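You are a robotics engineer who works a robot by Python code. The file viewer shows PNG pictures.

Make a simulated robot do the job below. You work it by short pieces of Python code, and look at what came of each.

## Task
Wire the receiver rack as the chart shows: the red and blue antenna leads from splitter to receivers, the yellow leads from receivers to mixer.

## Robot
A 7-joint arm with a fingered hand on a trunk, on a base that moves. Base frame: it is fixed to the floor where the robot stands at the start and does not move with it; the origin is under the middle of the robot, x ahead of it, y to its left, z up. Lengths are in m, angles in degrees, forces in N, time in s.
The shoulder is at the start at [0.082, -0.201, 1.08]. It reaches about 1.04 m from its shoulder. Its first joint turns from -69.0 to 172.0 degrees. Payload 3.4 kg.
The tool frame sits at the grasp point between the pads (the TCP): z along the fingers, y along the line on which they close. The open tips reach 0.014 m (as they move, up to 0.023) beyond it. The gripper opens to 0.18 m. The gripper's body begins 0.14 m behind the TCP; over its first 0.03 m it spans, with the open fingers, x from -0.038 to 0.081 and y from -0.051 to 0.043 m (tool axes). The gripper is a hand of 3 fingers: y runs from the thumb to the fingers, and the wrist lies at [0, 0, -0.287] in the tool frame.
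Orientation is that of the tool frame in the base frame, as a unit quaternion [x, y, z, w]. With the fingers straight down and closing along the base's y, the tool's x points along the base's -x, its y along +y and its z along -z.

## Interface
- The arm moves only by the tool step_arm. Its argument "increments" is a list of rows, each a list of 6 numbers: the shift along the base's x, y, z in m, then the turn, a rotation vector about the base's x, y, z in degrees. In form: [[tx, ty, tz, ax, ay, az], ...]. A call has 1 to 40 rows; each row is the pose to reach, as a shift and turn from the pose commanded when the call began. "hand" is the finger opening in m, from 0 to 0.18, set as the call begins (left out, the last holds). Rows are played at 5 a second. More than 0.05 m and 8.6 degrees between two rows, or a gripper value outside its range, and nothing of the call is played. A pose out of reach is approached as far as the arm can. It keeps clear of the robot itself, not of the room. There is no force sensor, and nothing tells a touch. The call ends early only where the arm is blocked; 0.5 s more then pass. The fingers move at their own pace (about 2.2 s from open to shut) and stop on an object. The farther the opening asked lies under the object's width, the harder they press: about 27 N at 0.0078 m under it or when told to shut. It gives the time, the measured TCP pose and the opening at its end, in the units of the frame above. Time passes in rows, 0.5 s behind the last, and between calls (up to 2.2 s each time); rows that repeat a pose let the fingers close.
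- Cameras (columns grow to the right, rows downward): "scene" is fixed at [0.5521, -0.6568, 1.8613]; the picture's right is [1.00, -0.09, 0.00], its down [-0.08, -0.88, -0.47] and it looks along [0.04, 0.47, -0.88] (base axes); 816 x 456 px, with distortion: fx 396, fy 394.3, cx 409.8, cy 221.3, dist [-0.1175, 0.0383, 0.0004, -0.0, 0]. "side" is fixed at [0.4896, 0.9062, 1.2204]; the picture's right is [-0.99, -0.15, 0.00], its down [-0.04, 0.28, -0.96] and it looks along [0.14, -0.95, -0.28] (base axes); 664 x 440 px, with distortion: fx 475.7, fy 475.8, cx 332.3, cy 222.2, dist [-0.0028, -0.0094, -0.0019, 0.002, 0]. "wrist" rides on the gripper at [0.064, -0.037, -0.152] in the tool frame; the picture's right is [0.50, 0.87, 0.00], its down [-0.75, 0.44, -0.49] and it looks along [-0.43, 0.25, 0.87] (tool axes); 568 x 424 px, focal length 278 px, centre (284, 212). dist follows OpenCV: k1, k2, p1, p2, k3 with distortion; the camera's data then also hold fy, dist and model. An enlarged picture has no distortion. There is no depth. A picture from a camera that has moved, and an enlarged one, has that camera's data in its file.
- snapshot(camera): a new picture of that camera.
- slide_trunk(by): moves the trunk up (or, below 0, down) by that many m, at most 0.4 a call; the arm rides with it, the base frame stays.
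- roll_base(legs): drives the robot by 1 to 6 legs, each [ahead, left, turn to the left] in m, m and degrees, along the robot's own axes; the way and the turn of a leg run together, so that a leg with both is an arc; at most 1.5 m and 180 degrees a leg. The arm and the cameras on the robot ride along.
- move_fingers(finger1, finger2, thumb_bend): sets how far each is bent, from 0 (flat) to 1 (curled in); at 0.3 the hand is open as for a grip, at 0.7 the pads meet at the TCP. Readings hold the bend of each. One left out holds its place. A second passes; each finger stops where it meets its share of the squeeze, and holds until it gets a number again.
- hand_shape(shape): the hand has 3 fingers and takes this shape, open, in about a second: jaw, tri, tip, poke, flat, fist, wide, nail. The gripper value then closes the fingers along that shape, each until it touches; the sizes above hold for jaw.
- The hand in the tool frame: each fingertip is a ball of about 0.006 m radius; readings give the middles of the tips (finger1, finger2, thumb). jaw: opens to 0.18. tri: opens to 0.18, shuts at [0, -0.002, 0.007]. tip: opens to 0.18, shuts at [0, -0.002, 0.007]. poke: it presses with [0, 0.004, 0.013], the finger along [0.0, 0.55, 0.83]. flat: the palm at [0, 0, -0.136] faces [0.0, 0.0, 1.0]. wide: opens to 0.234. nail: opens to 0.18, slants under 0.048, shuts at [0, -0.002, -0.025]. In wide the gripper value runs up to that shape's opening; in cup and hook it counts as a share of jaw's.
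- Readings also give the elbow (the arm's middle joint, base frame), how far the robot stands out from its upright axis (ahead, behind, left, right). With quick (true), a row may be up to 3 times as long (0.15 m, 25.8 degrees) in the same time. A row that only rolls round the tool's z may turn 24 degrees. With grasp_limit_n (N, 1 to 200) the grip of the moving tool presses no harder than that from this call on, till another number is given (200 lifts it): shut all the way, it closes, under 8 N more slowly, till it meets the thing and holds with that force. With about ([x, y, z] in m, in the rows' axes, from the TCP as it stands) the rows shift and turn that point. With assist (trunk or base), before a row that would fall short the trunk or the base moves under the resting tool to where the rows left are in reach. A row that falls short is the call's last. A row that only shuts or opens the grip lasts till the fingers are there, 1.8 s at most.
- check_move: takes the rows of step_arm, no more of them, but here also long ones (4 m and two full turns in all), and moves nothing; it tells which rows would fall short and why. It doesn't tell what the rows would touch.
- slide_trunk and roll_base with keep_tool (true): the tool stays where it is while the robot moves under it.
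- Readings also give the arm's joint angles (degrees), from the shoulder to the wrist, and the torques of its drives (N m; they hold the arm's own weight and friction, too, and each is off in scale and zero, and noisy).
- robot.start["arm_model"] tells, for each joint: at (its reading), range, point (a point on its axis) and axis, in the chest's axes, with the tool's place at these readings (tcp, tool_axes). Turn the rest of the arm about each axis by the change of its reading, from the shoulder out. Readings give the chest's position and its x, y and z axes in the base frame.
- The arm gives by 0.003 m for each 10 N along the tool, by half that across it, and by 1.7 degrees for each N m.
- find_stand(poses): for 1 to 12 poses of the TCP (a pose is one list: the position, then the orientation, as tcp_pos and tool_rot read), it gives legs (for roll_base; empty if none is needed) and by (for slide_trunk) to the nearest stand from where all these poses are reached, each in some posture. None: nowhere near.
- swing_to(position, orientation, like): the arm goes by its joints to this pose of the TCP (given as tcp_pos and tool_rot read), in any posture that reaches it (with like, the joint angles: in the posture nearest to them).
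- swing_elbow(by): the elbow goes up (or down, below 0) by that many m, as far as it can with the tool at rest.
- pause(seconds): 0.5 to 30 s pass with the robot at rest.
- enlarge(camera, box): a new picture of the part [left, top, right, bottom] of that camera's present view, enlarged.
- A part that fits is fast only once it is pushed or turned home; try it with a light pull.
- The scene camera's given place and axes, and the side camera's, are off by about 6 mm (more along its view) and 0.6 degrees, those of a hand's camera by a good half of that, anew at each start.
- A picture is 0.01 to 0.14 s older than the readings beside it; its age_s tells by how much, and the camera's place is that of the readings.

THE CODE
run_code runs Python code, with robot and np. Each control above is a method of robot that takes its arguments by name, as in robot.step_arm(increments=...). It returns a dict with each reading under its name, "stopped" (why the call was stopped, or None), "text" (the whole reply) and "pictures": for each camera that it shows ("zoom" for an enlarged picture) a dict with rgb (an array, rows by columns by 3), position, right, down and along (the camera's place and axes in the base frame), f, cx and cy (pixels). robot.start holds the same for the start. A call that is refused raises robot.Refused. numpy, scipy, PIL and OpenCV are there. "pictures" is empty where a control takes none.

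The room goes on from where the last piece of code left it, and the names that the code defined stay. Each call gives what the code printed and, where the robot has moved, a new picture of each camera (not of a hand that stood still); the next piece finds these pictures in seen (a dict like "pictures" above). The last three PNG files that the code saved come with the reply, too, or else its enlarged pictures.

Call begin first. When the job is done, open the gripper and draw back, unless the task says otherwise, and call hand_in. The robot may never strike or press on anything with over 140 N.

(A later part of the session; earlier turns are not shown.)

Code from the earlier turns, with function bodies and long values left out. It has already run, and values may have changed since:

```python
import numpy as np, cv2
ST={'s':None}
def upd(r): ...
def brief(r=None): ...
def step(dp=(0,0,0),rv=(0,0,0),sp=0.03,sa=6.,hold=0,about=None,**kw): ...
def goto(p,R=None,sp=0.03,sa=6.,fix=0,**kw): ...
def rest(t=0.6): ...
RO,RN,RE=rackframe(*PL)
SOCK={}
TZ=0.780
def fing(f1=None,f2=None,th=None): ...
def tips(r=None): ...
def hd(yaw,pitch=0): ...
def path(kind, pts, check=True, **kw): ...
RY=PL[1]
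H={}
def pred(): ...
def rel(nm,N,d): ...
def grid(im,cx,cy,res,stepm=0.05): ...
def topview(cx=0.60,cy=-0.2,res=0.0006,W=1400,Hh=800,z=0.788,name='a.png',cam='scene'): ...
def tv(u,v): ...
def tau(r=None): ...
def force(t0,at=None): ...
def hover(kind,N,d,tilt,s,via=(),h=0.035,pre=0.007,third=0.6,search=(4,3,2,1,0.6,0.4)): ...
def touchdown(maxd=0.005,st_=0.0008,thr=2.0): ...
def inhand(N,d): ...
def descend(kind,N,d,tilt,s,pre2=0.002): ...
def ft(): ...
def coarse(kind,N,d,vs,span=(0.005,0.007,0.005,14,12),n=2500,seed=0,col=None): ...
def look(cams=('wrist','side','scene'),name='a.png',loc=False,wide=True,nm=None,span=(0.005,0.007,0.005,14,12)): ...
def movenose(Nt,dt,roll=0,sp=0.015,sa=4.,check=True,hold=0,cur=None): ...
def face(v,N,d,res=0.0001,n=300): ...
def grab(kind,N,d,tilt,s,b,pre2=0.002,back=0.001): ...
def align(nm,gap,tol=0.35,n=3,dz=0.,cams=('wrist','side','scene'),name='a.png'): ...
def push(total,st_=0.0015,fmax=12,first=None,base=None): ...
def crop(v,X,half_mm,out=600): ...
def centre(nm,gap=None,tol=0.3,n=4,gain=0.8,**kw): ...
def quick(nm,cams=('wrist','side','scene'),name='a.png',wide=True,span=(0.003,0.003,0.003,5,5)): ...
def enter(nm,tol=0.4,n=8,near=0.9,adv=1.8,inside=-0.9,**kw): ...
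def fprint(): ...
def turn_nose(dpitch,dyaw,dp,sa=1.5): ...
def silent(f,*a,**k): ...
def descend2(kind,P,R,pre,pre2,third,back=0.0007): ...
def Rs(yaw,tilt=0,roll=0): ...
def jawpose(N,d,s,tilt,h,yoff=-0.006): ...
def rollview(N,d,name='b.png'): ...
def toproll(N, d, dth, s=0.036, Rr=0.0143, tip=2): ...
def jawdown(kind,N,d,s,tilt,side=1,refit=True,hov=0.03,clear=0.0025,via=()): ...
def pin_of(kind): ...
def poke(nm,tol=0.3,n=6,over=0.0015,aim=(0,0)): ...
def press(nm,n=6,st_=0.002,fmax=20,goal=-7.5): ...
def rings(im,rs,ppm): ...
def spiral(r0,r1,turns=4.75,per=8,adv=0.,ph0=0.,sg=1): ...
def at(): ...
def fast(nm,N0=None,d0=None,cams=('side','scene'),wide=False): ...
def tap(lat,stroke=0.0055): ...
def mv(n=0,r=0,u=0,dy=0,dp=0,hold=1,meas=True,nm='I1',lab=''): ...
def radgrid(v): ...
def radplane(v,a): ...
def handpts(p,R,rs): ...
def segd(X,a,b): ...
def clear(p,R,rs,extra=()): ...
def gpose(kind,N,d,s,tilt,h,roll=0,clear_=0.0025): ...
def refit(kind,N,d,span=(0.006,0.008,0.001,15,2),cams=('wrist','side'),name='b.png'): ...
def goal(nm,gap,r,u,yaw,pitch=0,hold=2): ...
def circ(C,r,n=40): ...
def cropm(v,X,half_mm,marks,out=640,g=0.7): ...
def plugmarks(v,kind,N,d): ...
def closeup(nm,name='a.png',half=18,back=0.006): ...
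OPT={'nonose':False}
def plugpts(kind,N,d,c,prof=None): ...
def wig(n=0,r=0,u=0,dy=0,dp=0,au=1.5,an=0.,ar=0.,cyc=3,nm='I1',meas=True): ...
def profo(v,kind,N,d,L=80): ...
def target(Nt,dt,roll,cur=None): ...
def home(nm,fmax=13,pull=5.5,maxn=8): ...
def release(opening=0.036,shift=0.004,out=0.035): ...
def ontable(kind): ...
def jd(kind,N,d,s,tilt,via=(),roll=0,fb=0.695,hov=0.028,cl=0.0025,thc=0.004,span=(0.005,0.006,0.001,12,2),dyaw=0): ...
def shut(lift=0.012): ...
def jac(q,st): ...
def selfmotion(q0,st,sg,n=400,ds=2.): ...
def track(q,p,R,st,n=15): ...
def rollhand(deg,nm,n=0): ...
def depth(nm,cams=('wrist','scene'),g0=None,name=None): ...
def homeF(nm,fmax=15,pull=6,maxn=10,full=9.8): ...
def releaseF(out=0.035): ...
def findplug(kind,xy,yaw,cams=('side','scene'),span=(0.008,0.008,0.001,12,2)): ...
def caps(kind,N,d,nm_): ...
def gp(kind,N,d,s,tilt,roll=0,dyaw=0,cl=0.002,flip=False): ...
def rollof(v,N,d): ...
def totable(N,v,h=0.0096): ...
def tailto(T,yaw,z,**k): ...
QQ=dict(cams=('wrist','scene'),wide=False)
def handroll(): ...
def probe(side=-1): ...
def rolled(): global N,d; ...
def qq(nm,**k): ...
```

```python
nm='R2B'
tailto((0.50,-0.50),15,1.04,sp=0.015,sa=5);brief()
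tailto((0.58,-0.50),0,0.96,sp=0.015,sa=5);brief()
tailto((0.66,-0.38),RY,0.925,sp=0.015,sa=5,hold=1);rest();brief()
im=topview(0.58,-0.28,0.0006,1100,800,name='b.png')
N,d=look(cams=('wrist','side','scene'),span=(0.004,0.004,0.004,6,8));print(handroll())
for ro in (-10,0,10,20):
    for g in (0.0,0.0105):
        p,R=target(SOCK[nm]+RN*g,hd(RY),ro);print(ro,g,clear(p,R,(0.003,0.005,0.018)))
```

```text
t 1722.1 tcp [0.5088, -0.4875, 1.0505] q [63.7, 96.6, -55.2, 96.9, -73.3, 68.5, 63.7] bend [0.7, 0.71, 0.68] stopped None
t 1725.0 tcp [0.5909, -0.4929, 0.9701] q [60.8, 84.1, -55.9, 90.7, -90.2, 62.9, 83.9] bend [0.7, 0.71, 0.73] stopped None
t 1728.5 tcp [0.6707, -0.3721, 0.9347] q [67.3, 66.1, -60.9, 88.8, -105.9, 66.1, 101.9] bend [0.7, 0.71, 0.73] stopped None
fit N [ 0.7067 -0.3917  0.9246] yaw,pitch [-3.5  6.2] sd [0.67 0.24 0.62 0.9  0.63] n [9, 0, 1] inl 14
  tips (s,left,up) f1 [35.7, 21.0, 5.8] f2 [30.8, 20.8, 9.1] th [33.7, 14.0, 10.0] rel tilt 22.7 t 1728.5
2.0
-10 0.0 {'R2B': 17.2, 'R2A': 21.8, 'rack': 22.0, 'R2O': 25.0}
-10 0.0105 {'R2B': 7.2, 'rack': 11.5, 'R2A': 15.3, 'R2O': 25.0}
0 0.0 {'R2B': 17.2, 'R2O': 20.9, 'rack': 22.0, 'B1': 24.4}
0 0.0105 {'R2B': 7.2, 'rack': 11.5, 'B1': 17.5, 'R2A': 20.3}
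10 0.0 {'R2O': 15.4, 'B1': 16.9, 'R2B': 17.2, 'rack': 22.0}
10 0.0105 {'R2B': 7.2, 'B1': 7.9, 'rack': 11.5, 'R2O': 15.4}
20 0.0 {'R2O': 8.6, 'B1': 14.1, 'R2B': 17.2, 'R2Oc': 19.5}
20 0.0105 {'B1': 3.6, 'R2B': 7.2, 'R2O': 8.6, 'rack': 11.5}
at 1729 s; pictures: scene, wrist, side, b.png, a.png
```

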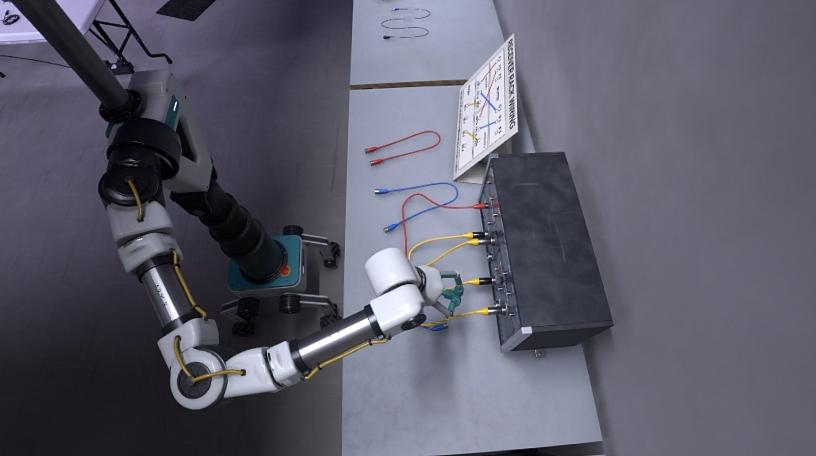

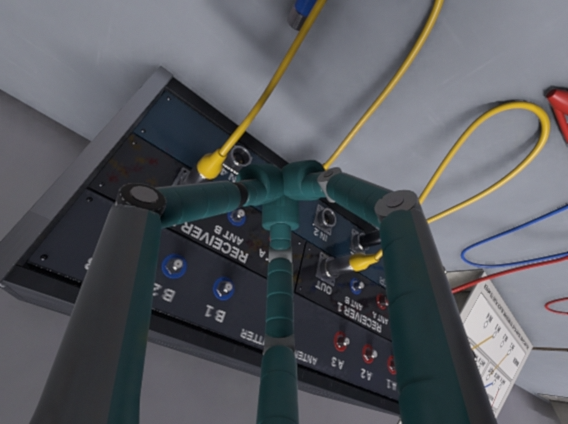

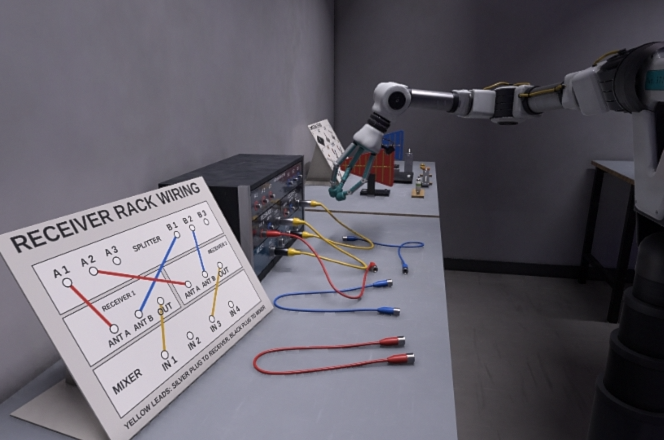

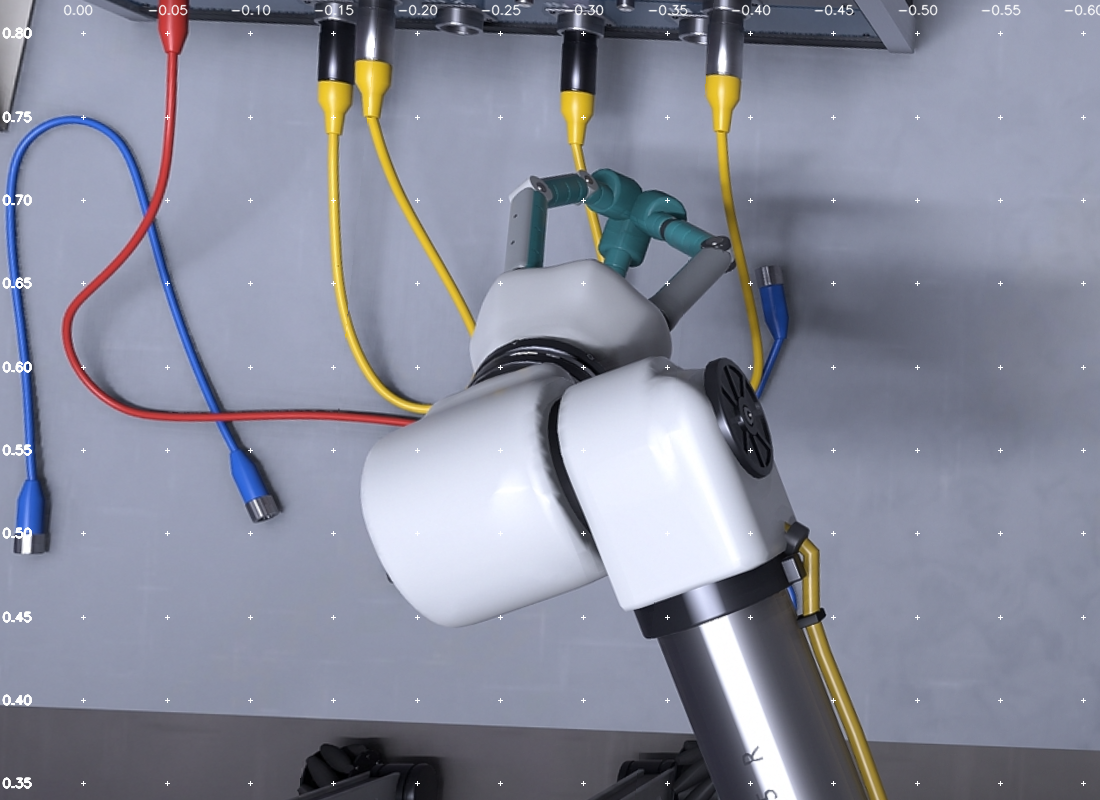

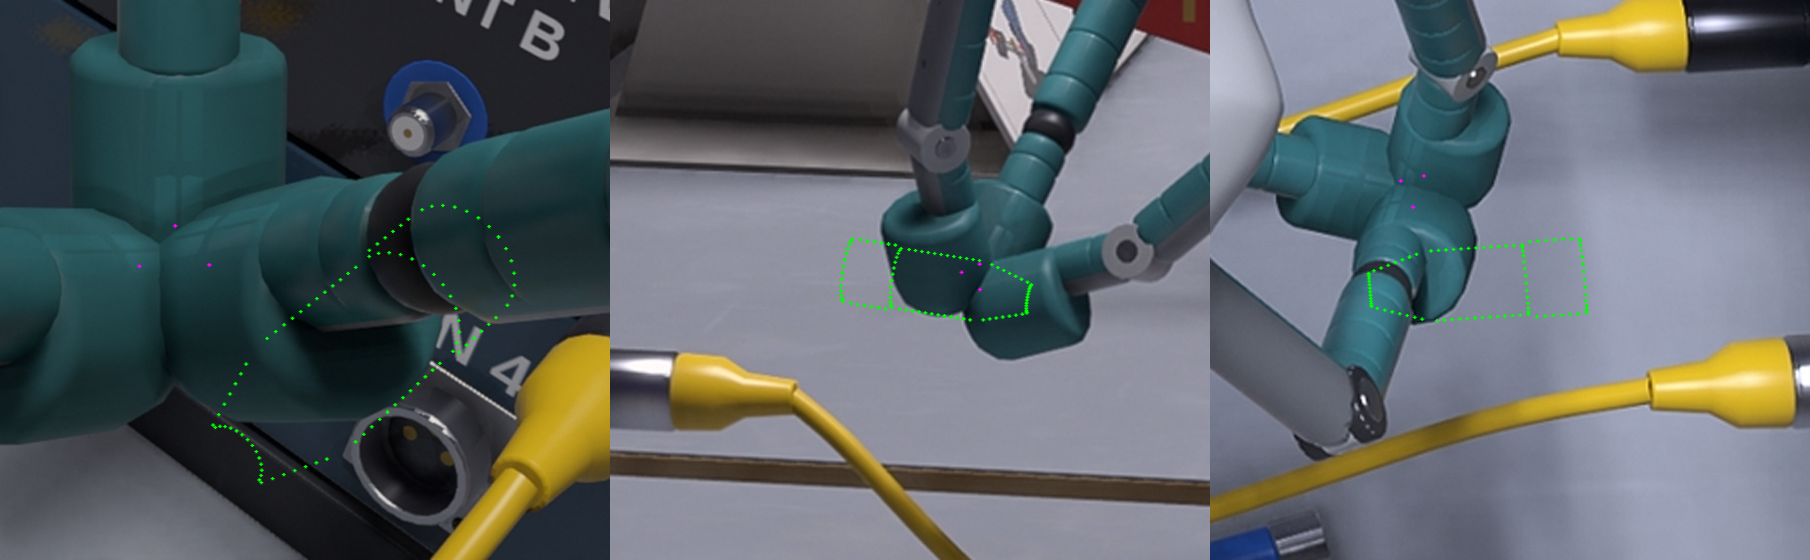

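```python
fing(0.69,0.69,0.58)
path('0',[(np.array([0.60,-0.45,0.97]),Rs(20,20,0)),(np.array([0.58,-0.62,0.98]),Rs(40,10,0))]);rest();brief()
im=topview(0.58,-0.28,0.0005,1300,800,name='a.png')
```

```text
t 1733.2 tcp [0.5809, -0.6185, 0.9798] q [78.0, 68.4, -58.3, 50.3, -97.5, 94.7, 30.3] bend [0.69, 0.69, 0.57] stopped None
at 1733 s; pictures: scene, wrist, side, a.png
```

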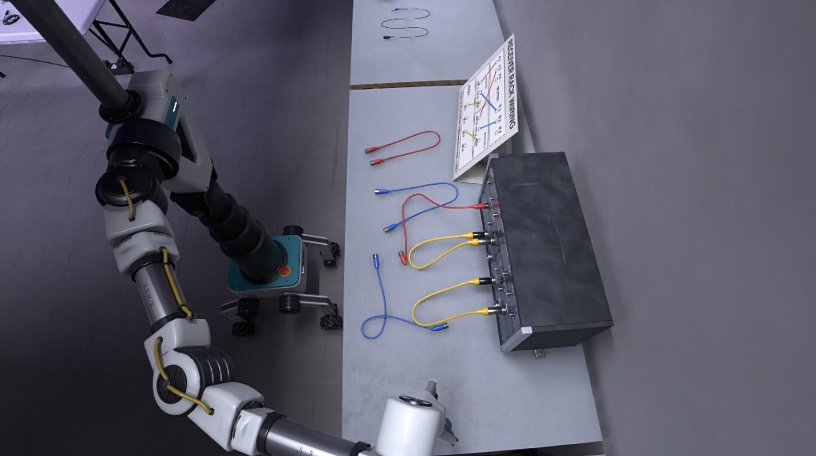

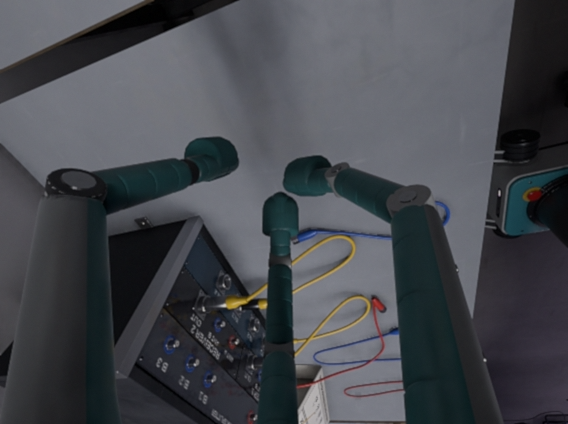

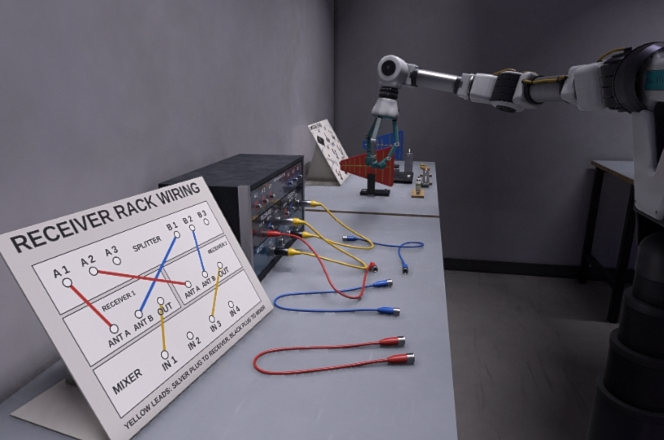

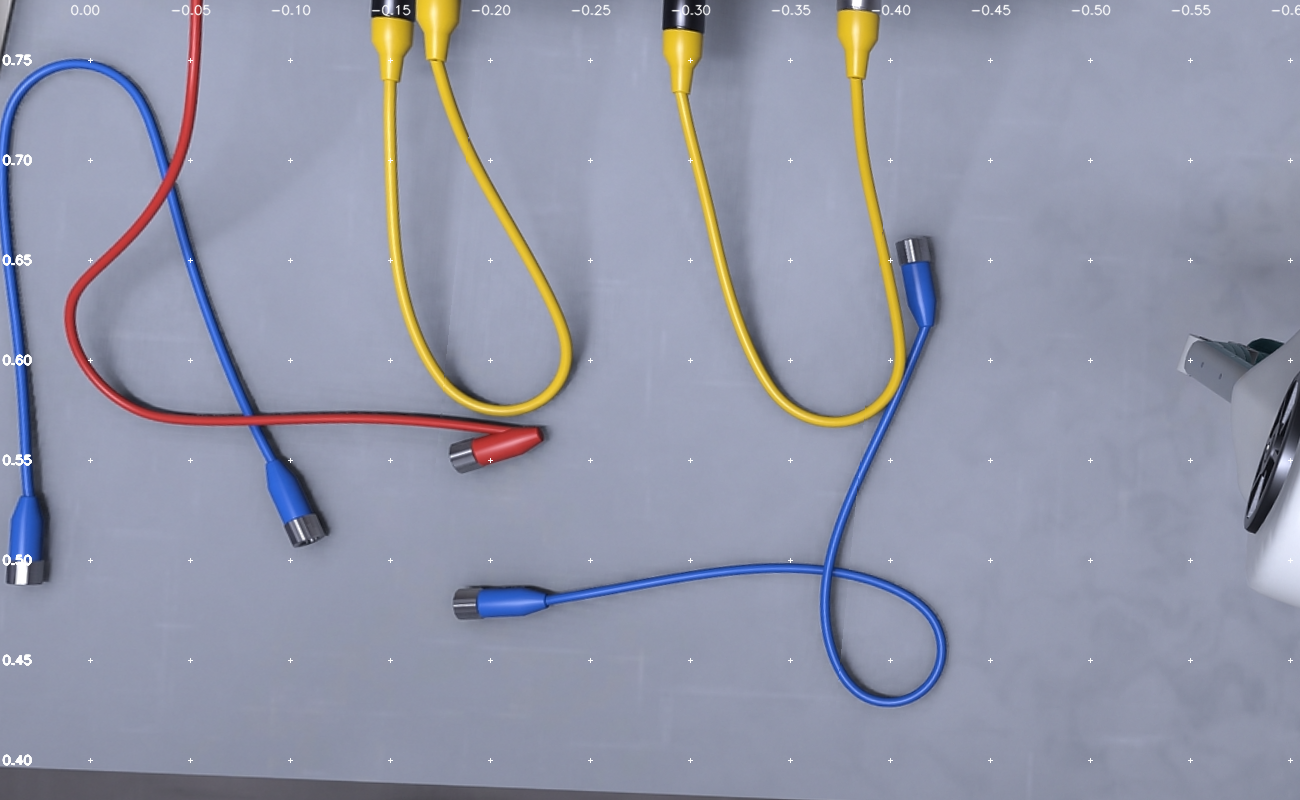

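```python
def tipat(P,R,i=2):
    return np.array(P)-R@np.array(ST['s']['fingertips'])[i]
R=Rs(170,0,18)
a=np.array([0.538,-0.358,TZ+0.04])
r=path('0',[(np.array([0.54,-0.45,0.93]),Rs(100,5,0)),(tipat(a,R),R)]);goto(tipat(a,R),R,hold=1);brief()
a[2]=TZ+0.012;goto(tipat(a,R),R,sp=0.006,hold=1);touchdown(0.008);step([0,0,0.0008])
print((tips()-[0,0,TZ]).round(4))
step([0.01,-0.105,0],sp=0.006,hold=1);step([0,0.004,0.05],sp=0.01);step([0.0,-0.12,0.1]);rest();brief()
im=topview(0.58,-0.33,0.0005,1300,800,name='a.png')
```

```text
t 1739.3 tcp [0.5332, -0.3888, 0.8369] q [73.5, 56.8, -77.0, 88.9, -114.5, 98.5, -49.4] bend [0.69, 0.69, 0.57] stopped None
down 7.2 F [-0.  -0.2  2.8] tips h [19.1 18.9  6.2]
[[ 0.5381 -0.3966  0.0193]
 [ 0.5235 -0.394   0.0191]
 [ 0.5382 -0.355   0.0071]]
t 1756.2 tcp [0.5446, -0.6097, 0.9539] q [82.8, 68.8, -71.3, 70.2, -114.9, 100.3, -82.4] bend [0.69, 0.69, 0.57] stopped None
at 1756 s; pictures: scene, wrist, side, a.png
```

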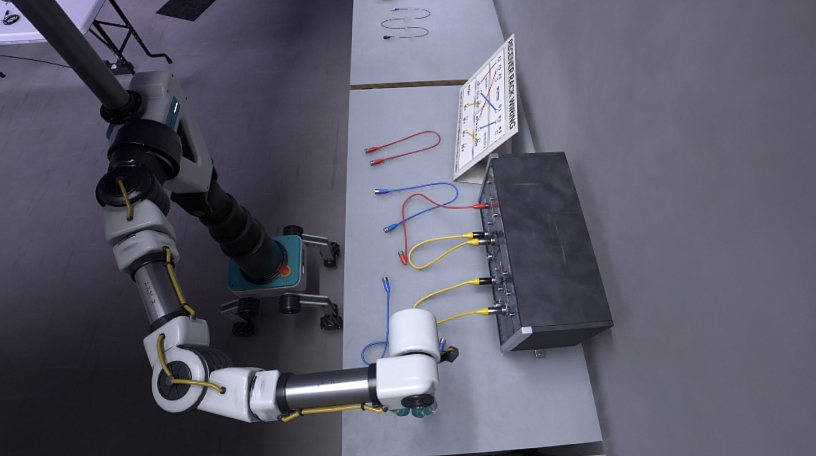

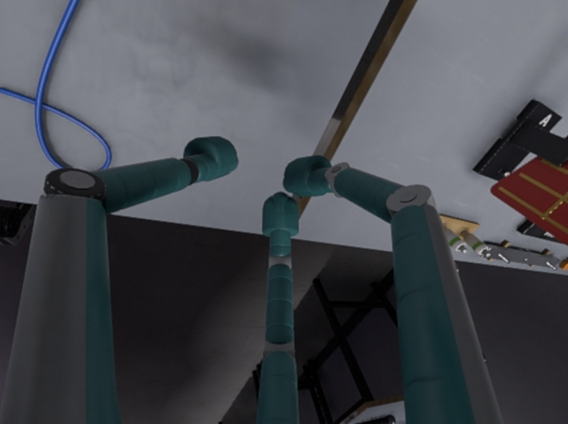

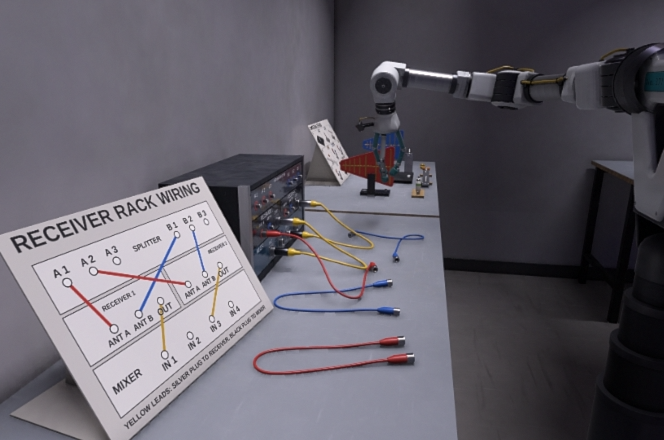

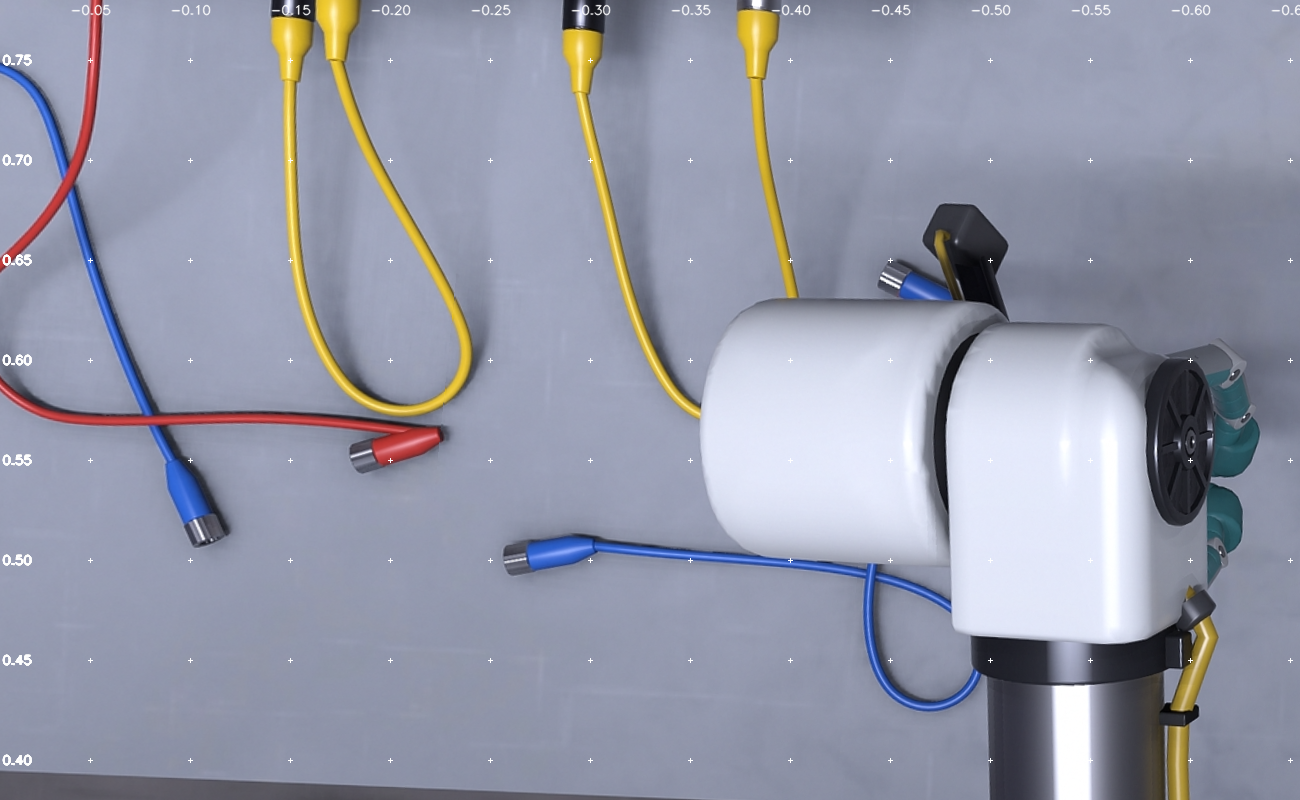

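```python
N,d,vs=findplug('F',(0.50,-0.258),98)
r=jd('F',N,d,0.0255,30,via=[(np.array([0.52,-0.42,0.93]),Rs(110,15))],roll=3,fb=0.708,hov=0.028,cl=0.002,thc=0.002);ft()
```

```text
fit N [ 0.5    -0.2592  0.7868] yaw,pitch [100.   -0.5] sd [0.06 0.06 0.11 0.13 0.2 ] n [74, 43] inl 96
t 1762.8 tcp [0.4942, -0.2898, 0.8259] q [56.2, 64.9, -66.5, 81.5, -72.9, 79.6, -0.6] bend [0.7, 0.7, 0.6] stopped None
fit N [ 0.5022 -0.2629  0.7889] yaw,pitch [100.3  -1.5] sd [0.18 0.51 0.39 0.14 0.3 ] n [73] inl 78
down 3.2 F [ 0.7 -0.5  3.7] tips h [ 7.9 13.2  8.6]
fit N [ 0.502  -0.2626  0.7887] yaw,pitch [100.3  -1.2] sd [0.16 0.45 0.26 0.11 0.23] n [79] inl 84
  tips (s,left,up) f1 [32.4, 14.3, -1.1] f2 [22.0, 14.9, 3.9] th [26.1, -16.1, -0.8] rel tilt 31.0 t 1769.0
  t 1769.0 [0.7, 0.7, 0.61] [[6.2, 2.3, 6.7], [-5.3, 3.2, 7.8], [-0.3, -28.0, 8.2]] pair 31.0 h [ 8.2 13.1  8.5]
at 1769 s; pictures: scene, wrist, side, b.png, a.png
```

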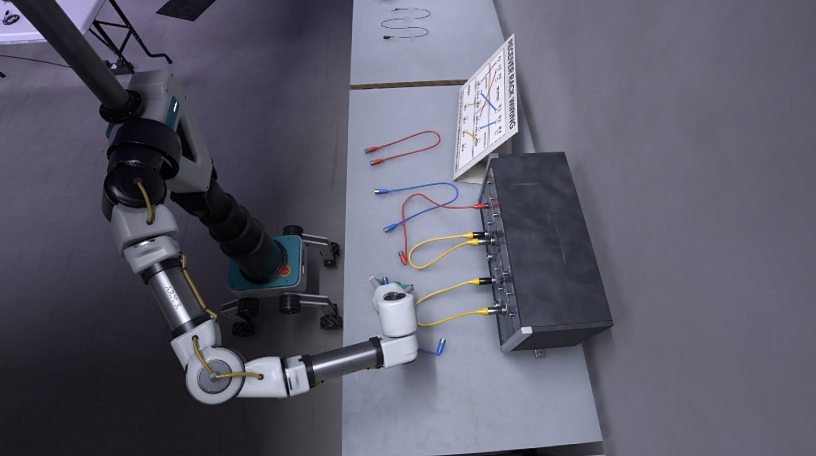

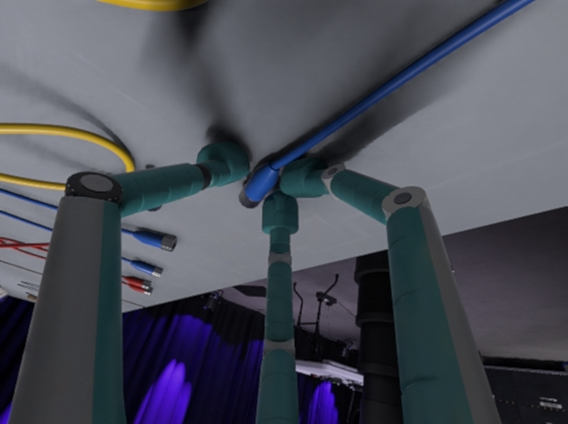

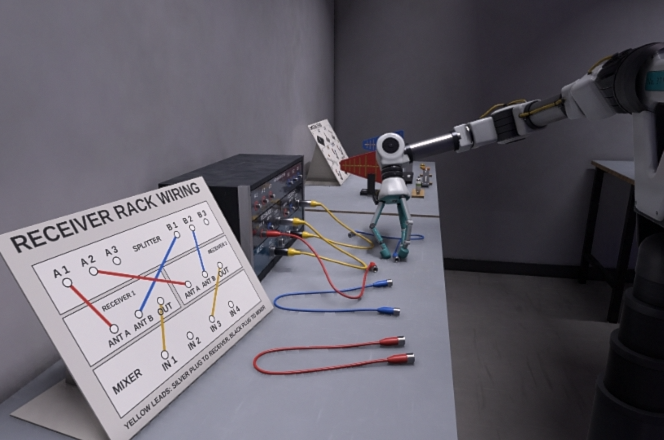

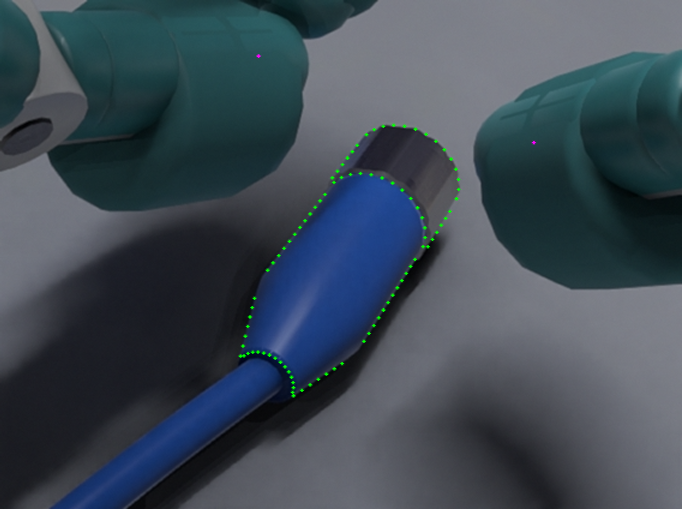

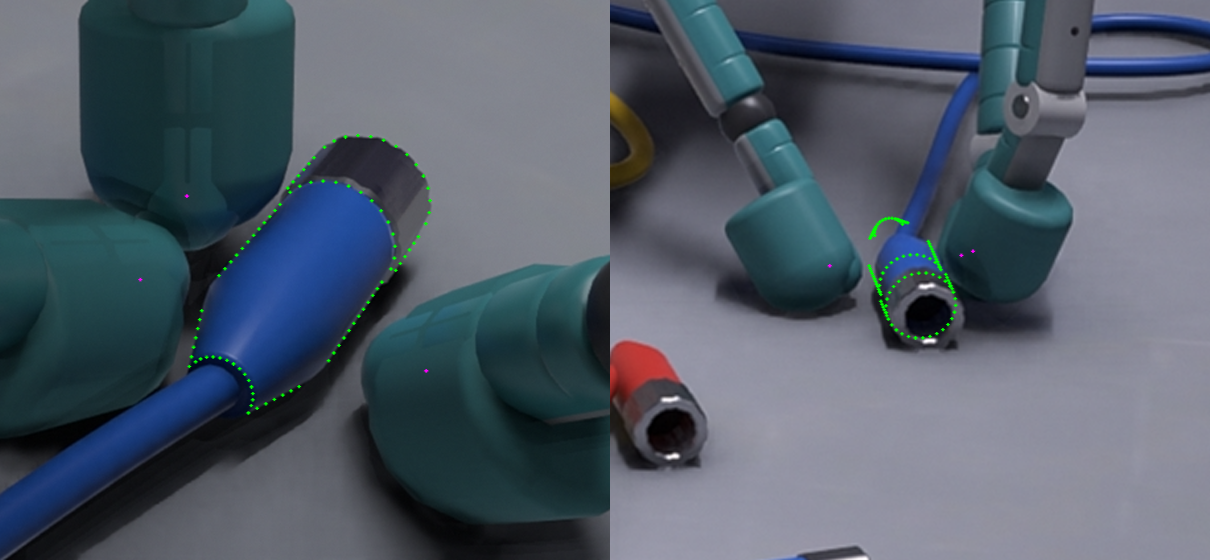

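```python
def shutF(lift=0.012,dn=0.0012):
    upd(robot.step_arm(increments=[[0,0,-dn*f,0,0,0] for f in(.3,.6,1,1,1,1,1)],hand=0.0));ft()
    step([0,0,lift+dn],sp=0.003,hold=2);rest();OPT['nonose']=False
    N,d=look(cams=('wrist','side'),span=(0.004,0.005,0.004,10,10));ft();return N,d
N,d=shutF()
```

```text
t 1770.5 [0.71, 0.7, 0.63] [[3.1, 3.6, 6.6], [-3.8, 1.9, 7.1], [0.6, -17.4, 4.6]] pair 21.2 h [6.8 9.7 8.5]
fit N [ 0.5    -0.2597  0.7999] yaw,pitch [93.2  0.6] sd [0.05 0.06 0.06 0.13 0.11] n [29, 52] inl 73
  tips (s,left,up) f1 [33.6, 11.8, 1.3] f2 [27.2, 10.7, 4.1] th [29.9, -9.1, 3.0] rel tilt 28.7 t 1773.1
  t 1773.1 [0.71, 0.7, 0.63] [[3.1, 3.6, 6.6], [-3.8, 1.9, 7.1], [0.6, -17.4, 4.6]] pair 21.2 h [20.9 23.8 22.6]
at 1773 s; pictures: scene, wrist, side, a.png
```

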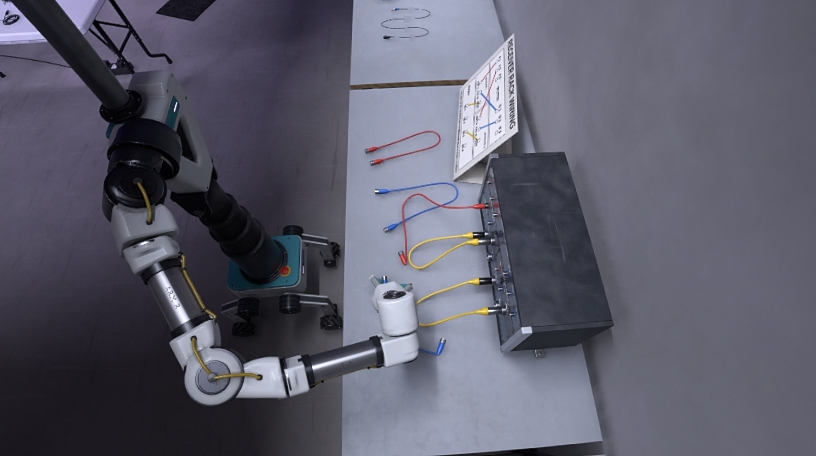

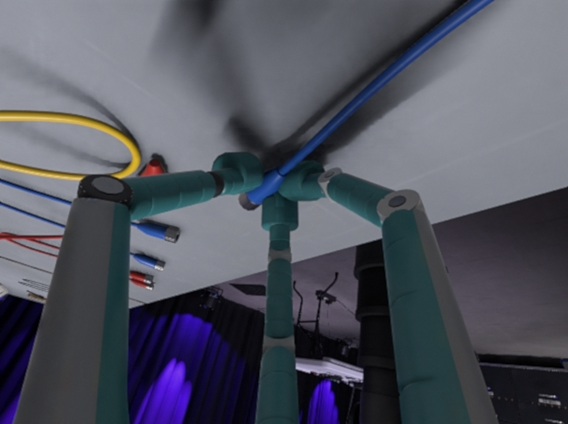

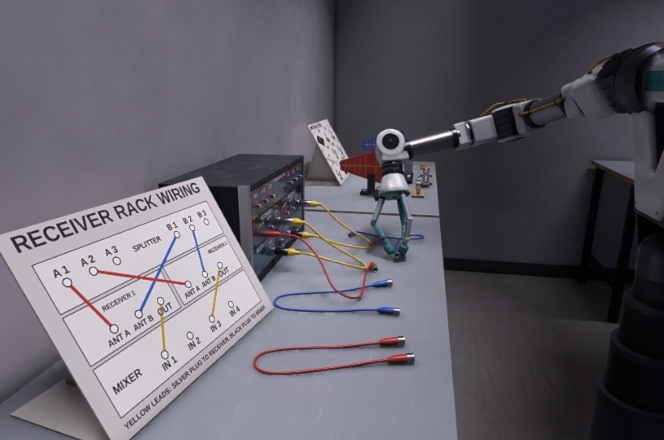

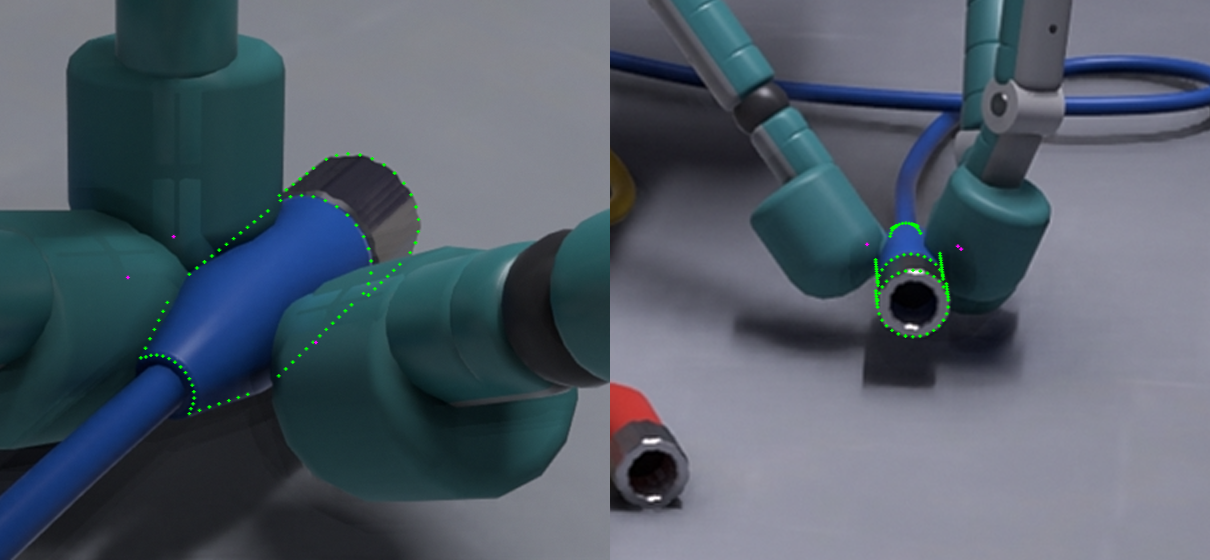

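```python
def held():
    b=ST['s'];tp=np.array(b['fingertips']);w=(tp[:2,1].mean()-tp[2,1])*1e3;print('   pair',round(w,1),'t',round(b['time'],1) if 'time' in b else '');return w>17
tailto((0.50,-0.31),60,0.825,sp=0.01,sa=5);held()
tailto((0.52,-0.32),10,0.85,sp=0.01,sa=5,hold=1);rest(2);held()
N,d=look(cams=('wrist','side'),span=(0.004,0.004,0.004,6,8));ft()
```

```text
pair 20.2 t 
   pair 20.2 t 
fit N [ 0.5636 -0.3145  0.8501] yaw,pitch [9.7 1.7] sd [0.11 0.08 0.06 0.16 0.19] n [25, 15] inl 41
  tips (s,left,up) f1 [34.3, 12.3, 2.4] f2 [27.7, 11.2, 5.0] th [30.4, -8.6, 4.0] rel tilt 26.9 t 1781.3
  t 1781.3 [0.71, 0.7, 0.63] [[3.1, 3.6, 6.6], [-3.8, 1.9, 7.1], [0.6, -17.4, 4.6]] pair 21.2 h [71.5 74.3 73.2]
at 1781 s; pictures: scene, wrist, side, a.png
```

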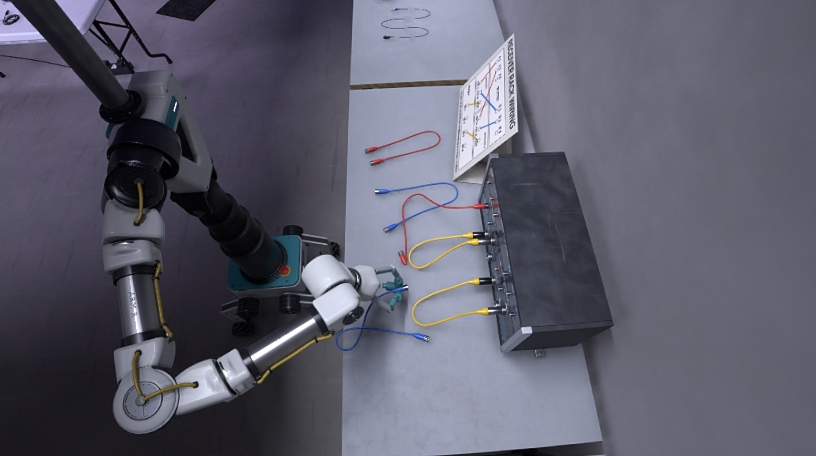

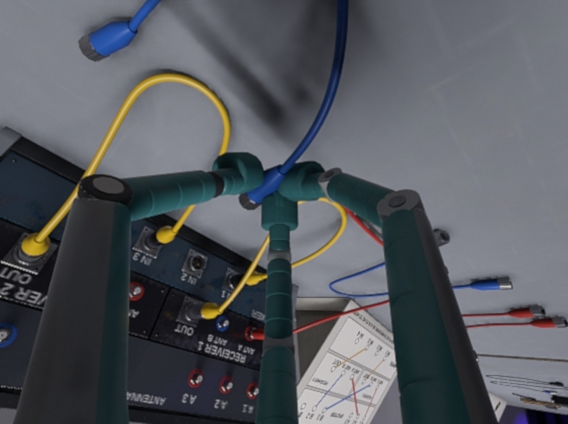

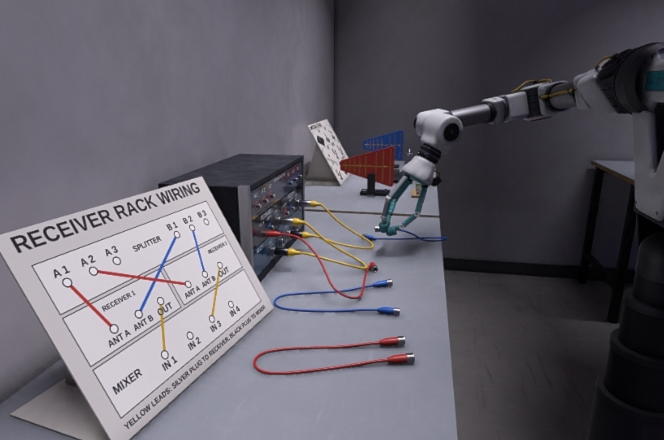

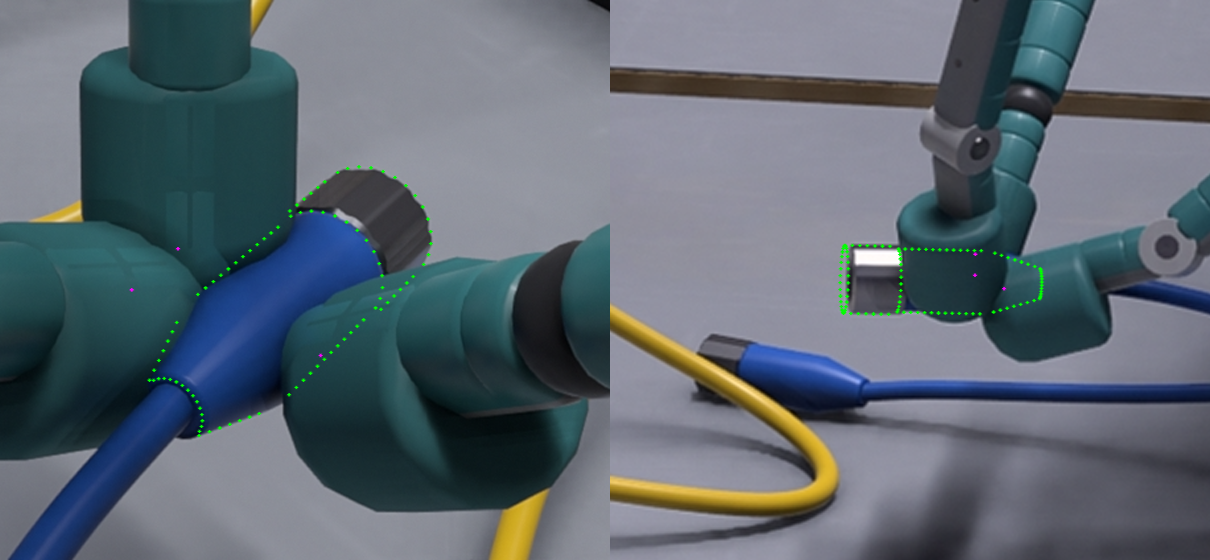

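```python
tailto((0.58,-0.35),RY,0.89,sp=0.012,sa=5);held()
tailto((0.66,-0.36),RY,0.90,sp=0.012,sa=5,hold=1);rest();held();brief()
im=topview(0.58,-0.38,0.0005,1100,800,name='b.png')
N,d=look(cams=('wrist','side','scene'),span=(0.004,0.004,0.004,6,8));print(handroll())
for ro in (-10,0,10):
    p,R=target(SOCK[nm]+RN*0.0105,hd(RY),ro);print(ro,clear(p,R,(0.003,0.005,0.018)))
```

```text
pair 20.2 t 
   pair 20.2 t 
t 1787.0 tcp [0.6717, -0.3529, 0.9088] q [65.7, 63.3, -60.6, 88.0, -107.3, 67.2, 108.0] bend [0.71, 0.7, 0.63] stopped None
fit N [ 0.7032 -0.3625  0.9017] yaw,pitch [-2.6  0.4] sd [0.06 0.09 0.18 0.22 0.35] n [12, 11, 34] inl 47
  tips (s,left,up) f1 [32.1, 12.1, 0.3] f2 [25.5, 11.1, 2.9] th [28.1, -8.7, 2.0] rel tilt 26.4 t 1787.0
3.4
-10 {'R2B': 5.7, 'rack': 6.9, 'R2O': 12.8, 'B1': 17.8}
0 {'R2B': 5.7, 'rack': 6.9, 'B1': 7.6, 'R2O': 8.5}
10 {'B1': 1.8, 'R2O': 2.8, 'R2B': 5.7, 'rack': 6.9}
at 1787 s; pictures: scene, wrist, side, b.png, a.png
```

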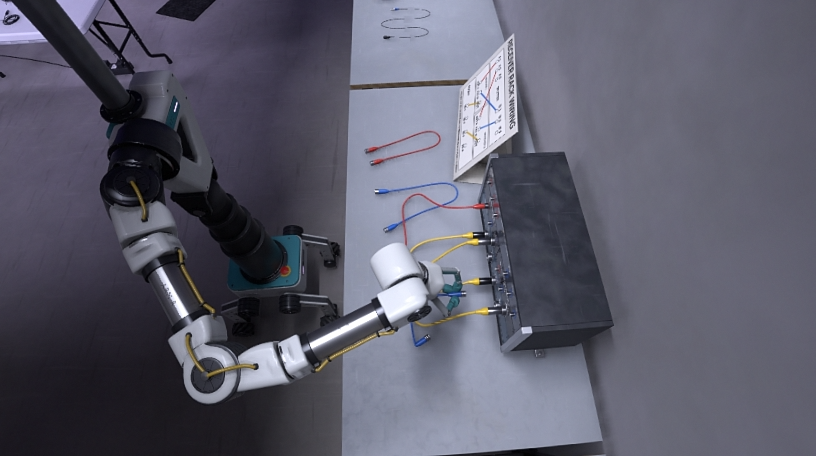

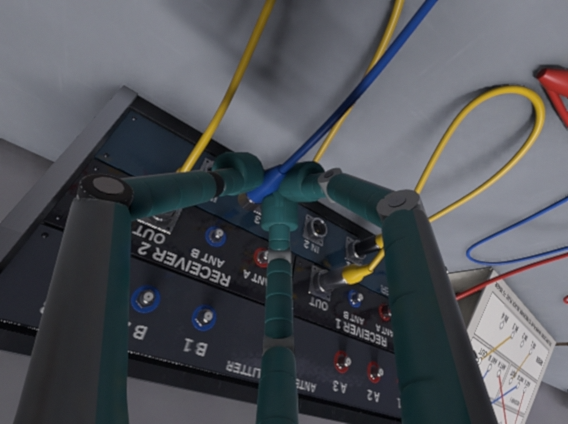

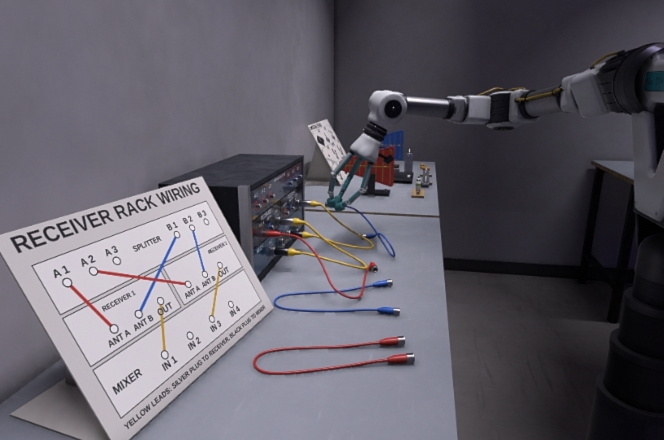

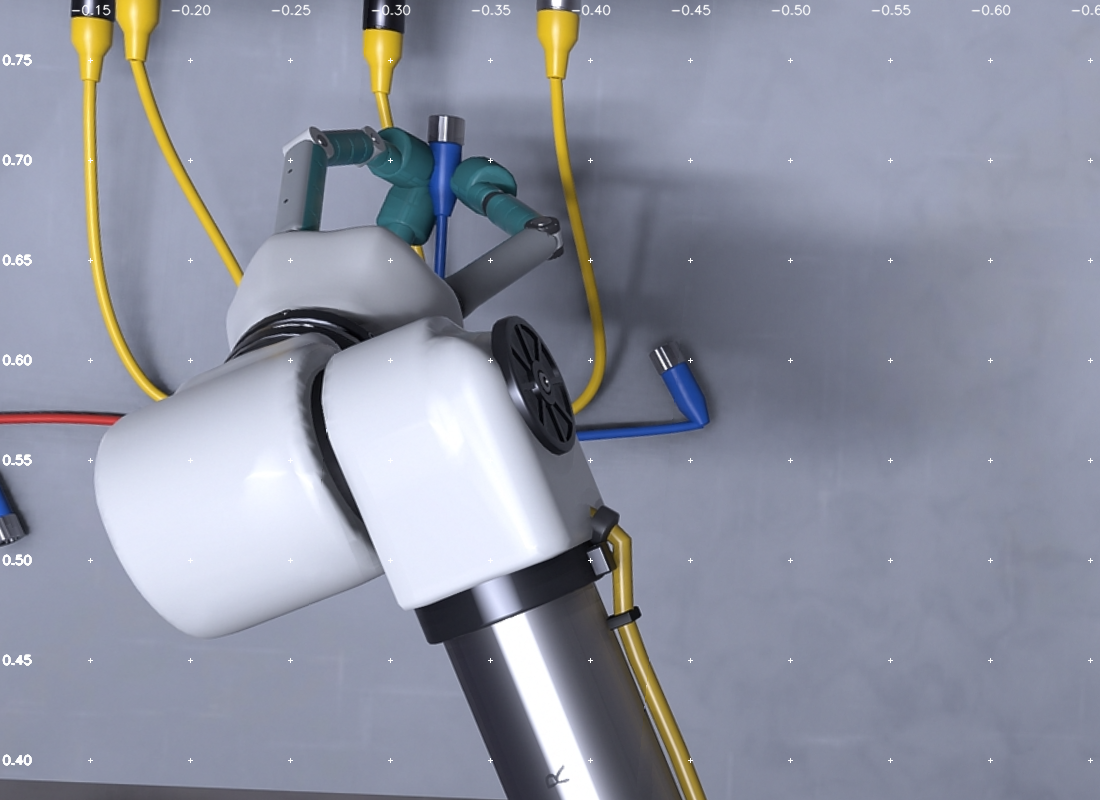

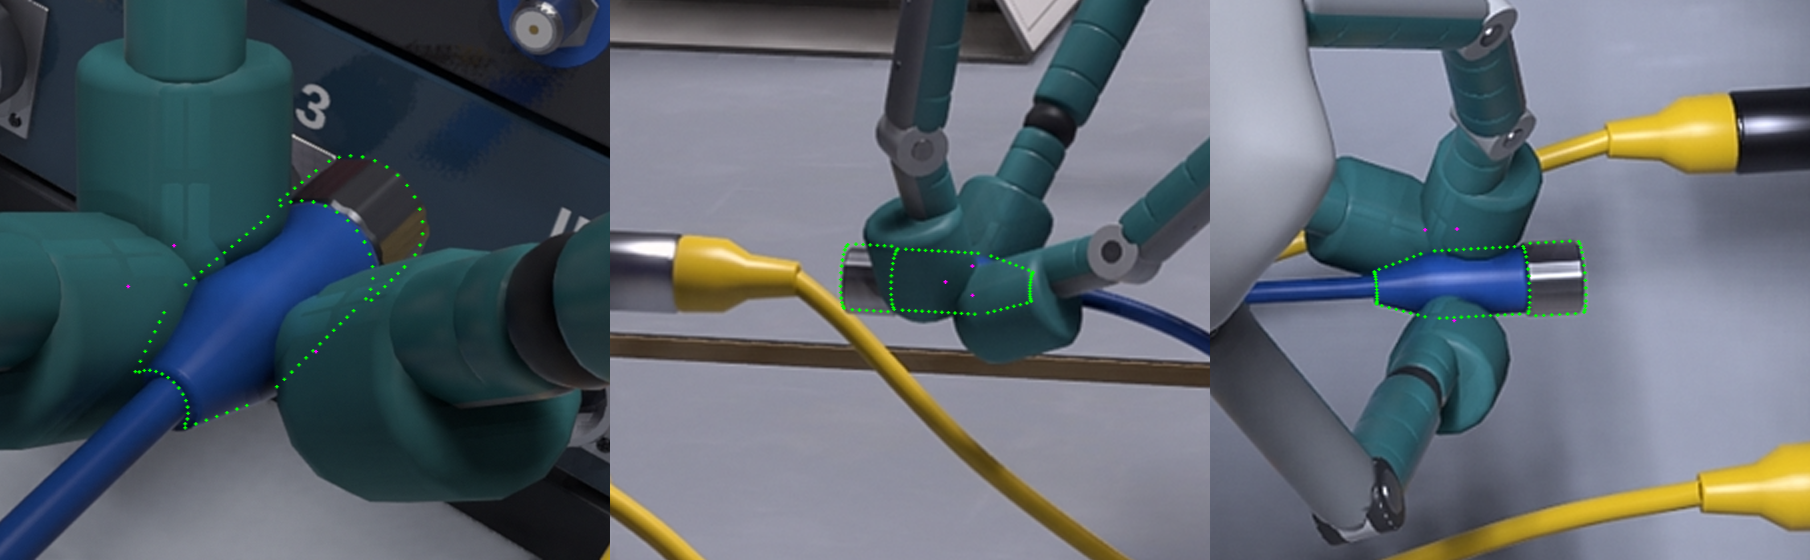

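```python
QQ.update(cams=('wrist','side','scene'),min=40);OPT['nonose']=False
movenose(SOCK[nm]-RN*0.016,hd(RY),roll=-7,sp=0.008,sa=3,hold=2)
e=qq(nm,wide=True)
e=goal(nm,8,0,0,0);e=goal(nm,3,0,0.1,0);H['t0']=tau()
closeup(nm,'b.png',half=14,back=0.002)
```

```text
{'right': 4.26, 'up': 1.4, 'gap': 16.61, 'yaw': -7.4, 'pitch': 3.2} [12, 6, 29] inl 38 | f1  [36.2, 12.3, 0.1] tilt 22.8
goal (8, 0, 0, 0)    {'right': -1.86, 'up': -2.43, 'gap': 8.57, 'yaw': 2.2, 'pitch': -3.2} [10, 11, 22] inl 42 | f1  [32.7, 10.9, 1.2] tilt 26.3
goal (3, 0, 0.1, 0)    {'right': -1.36, 'up': 0.46, 'gap': 3.47, 'yaw': 2.8, 'pitch': -0.2} [12, 9, 25] inl 41 | f1  [33.0, 12.1, 0.7] tilt 26.4
at 1795 s; pictures: scene, wrist, side, a.png, b.png
```

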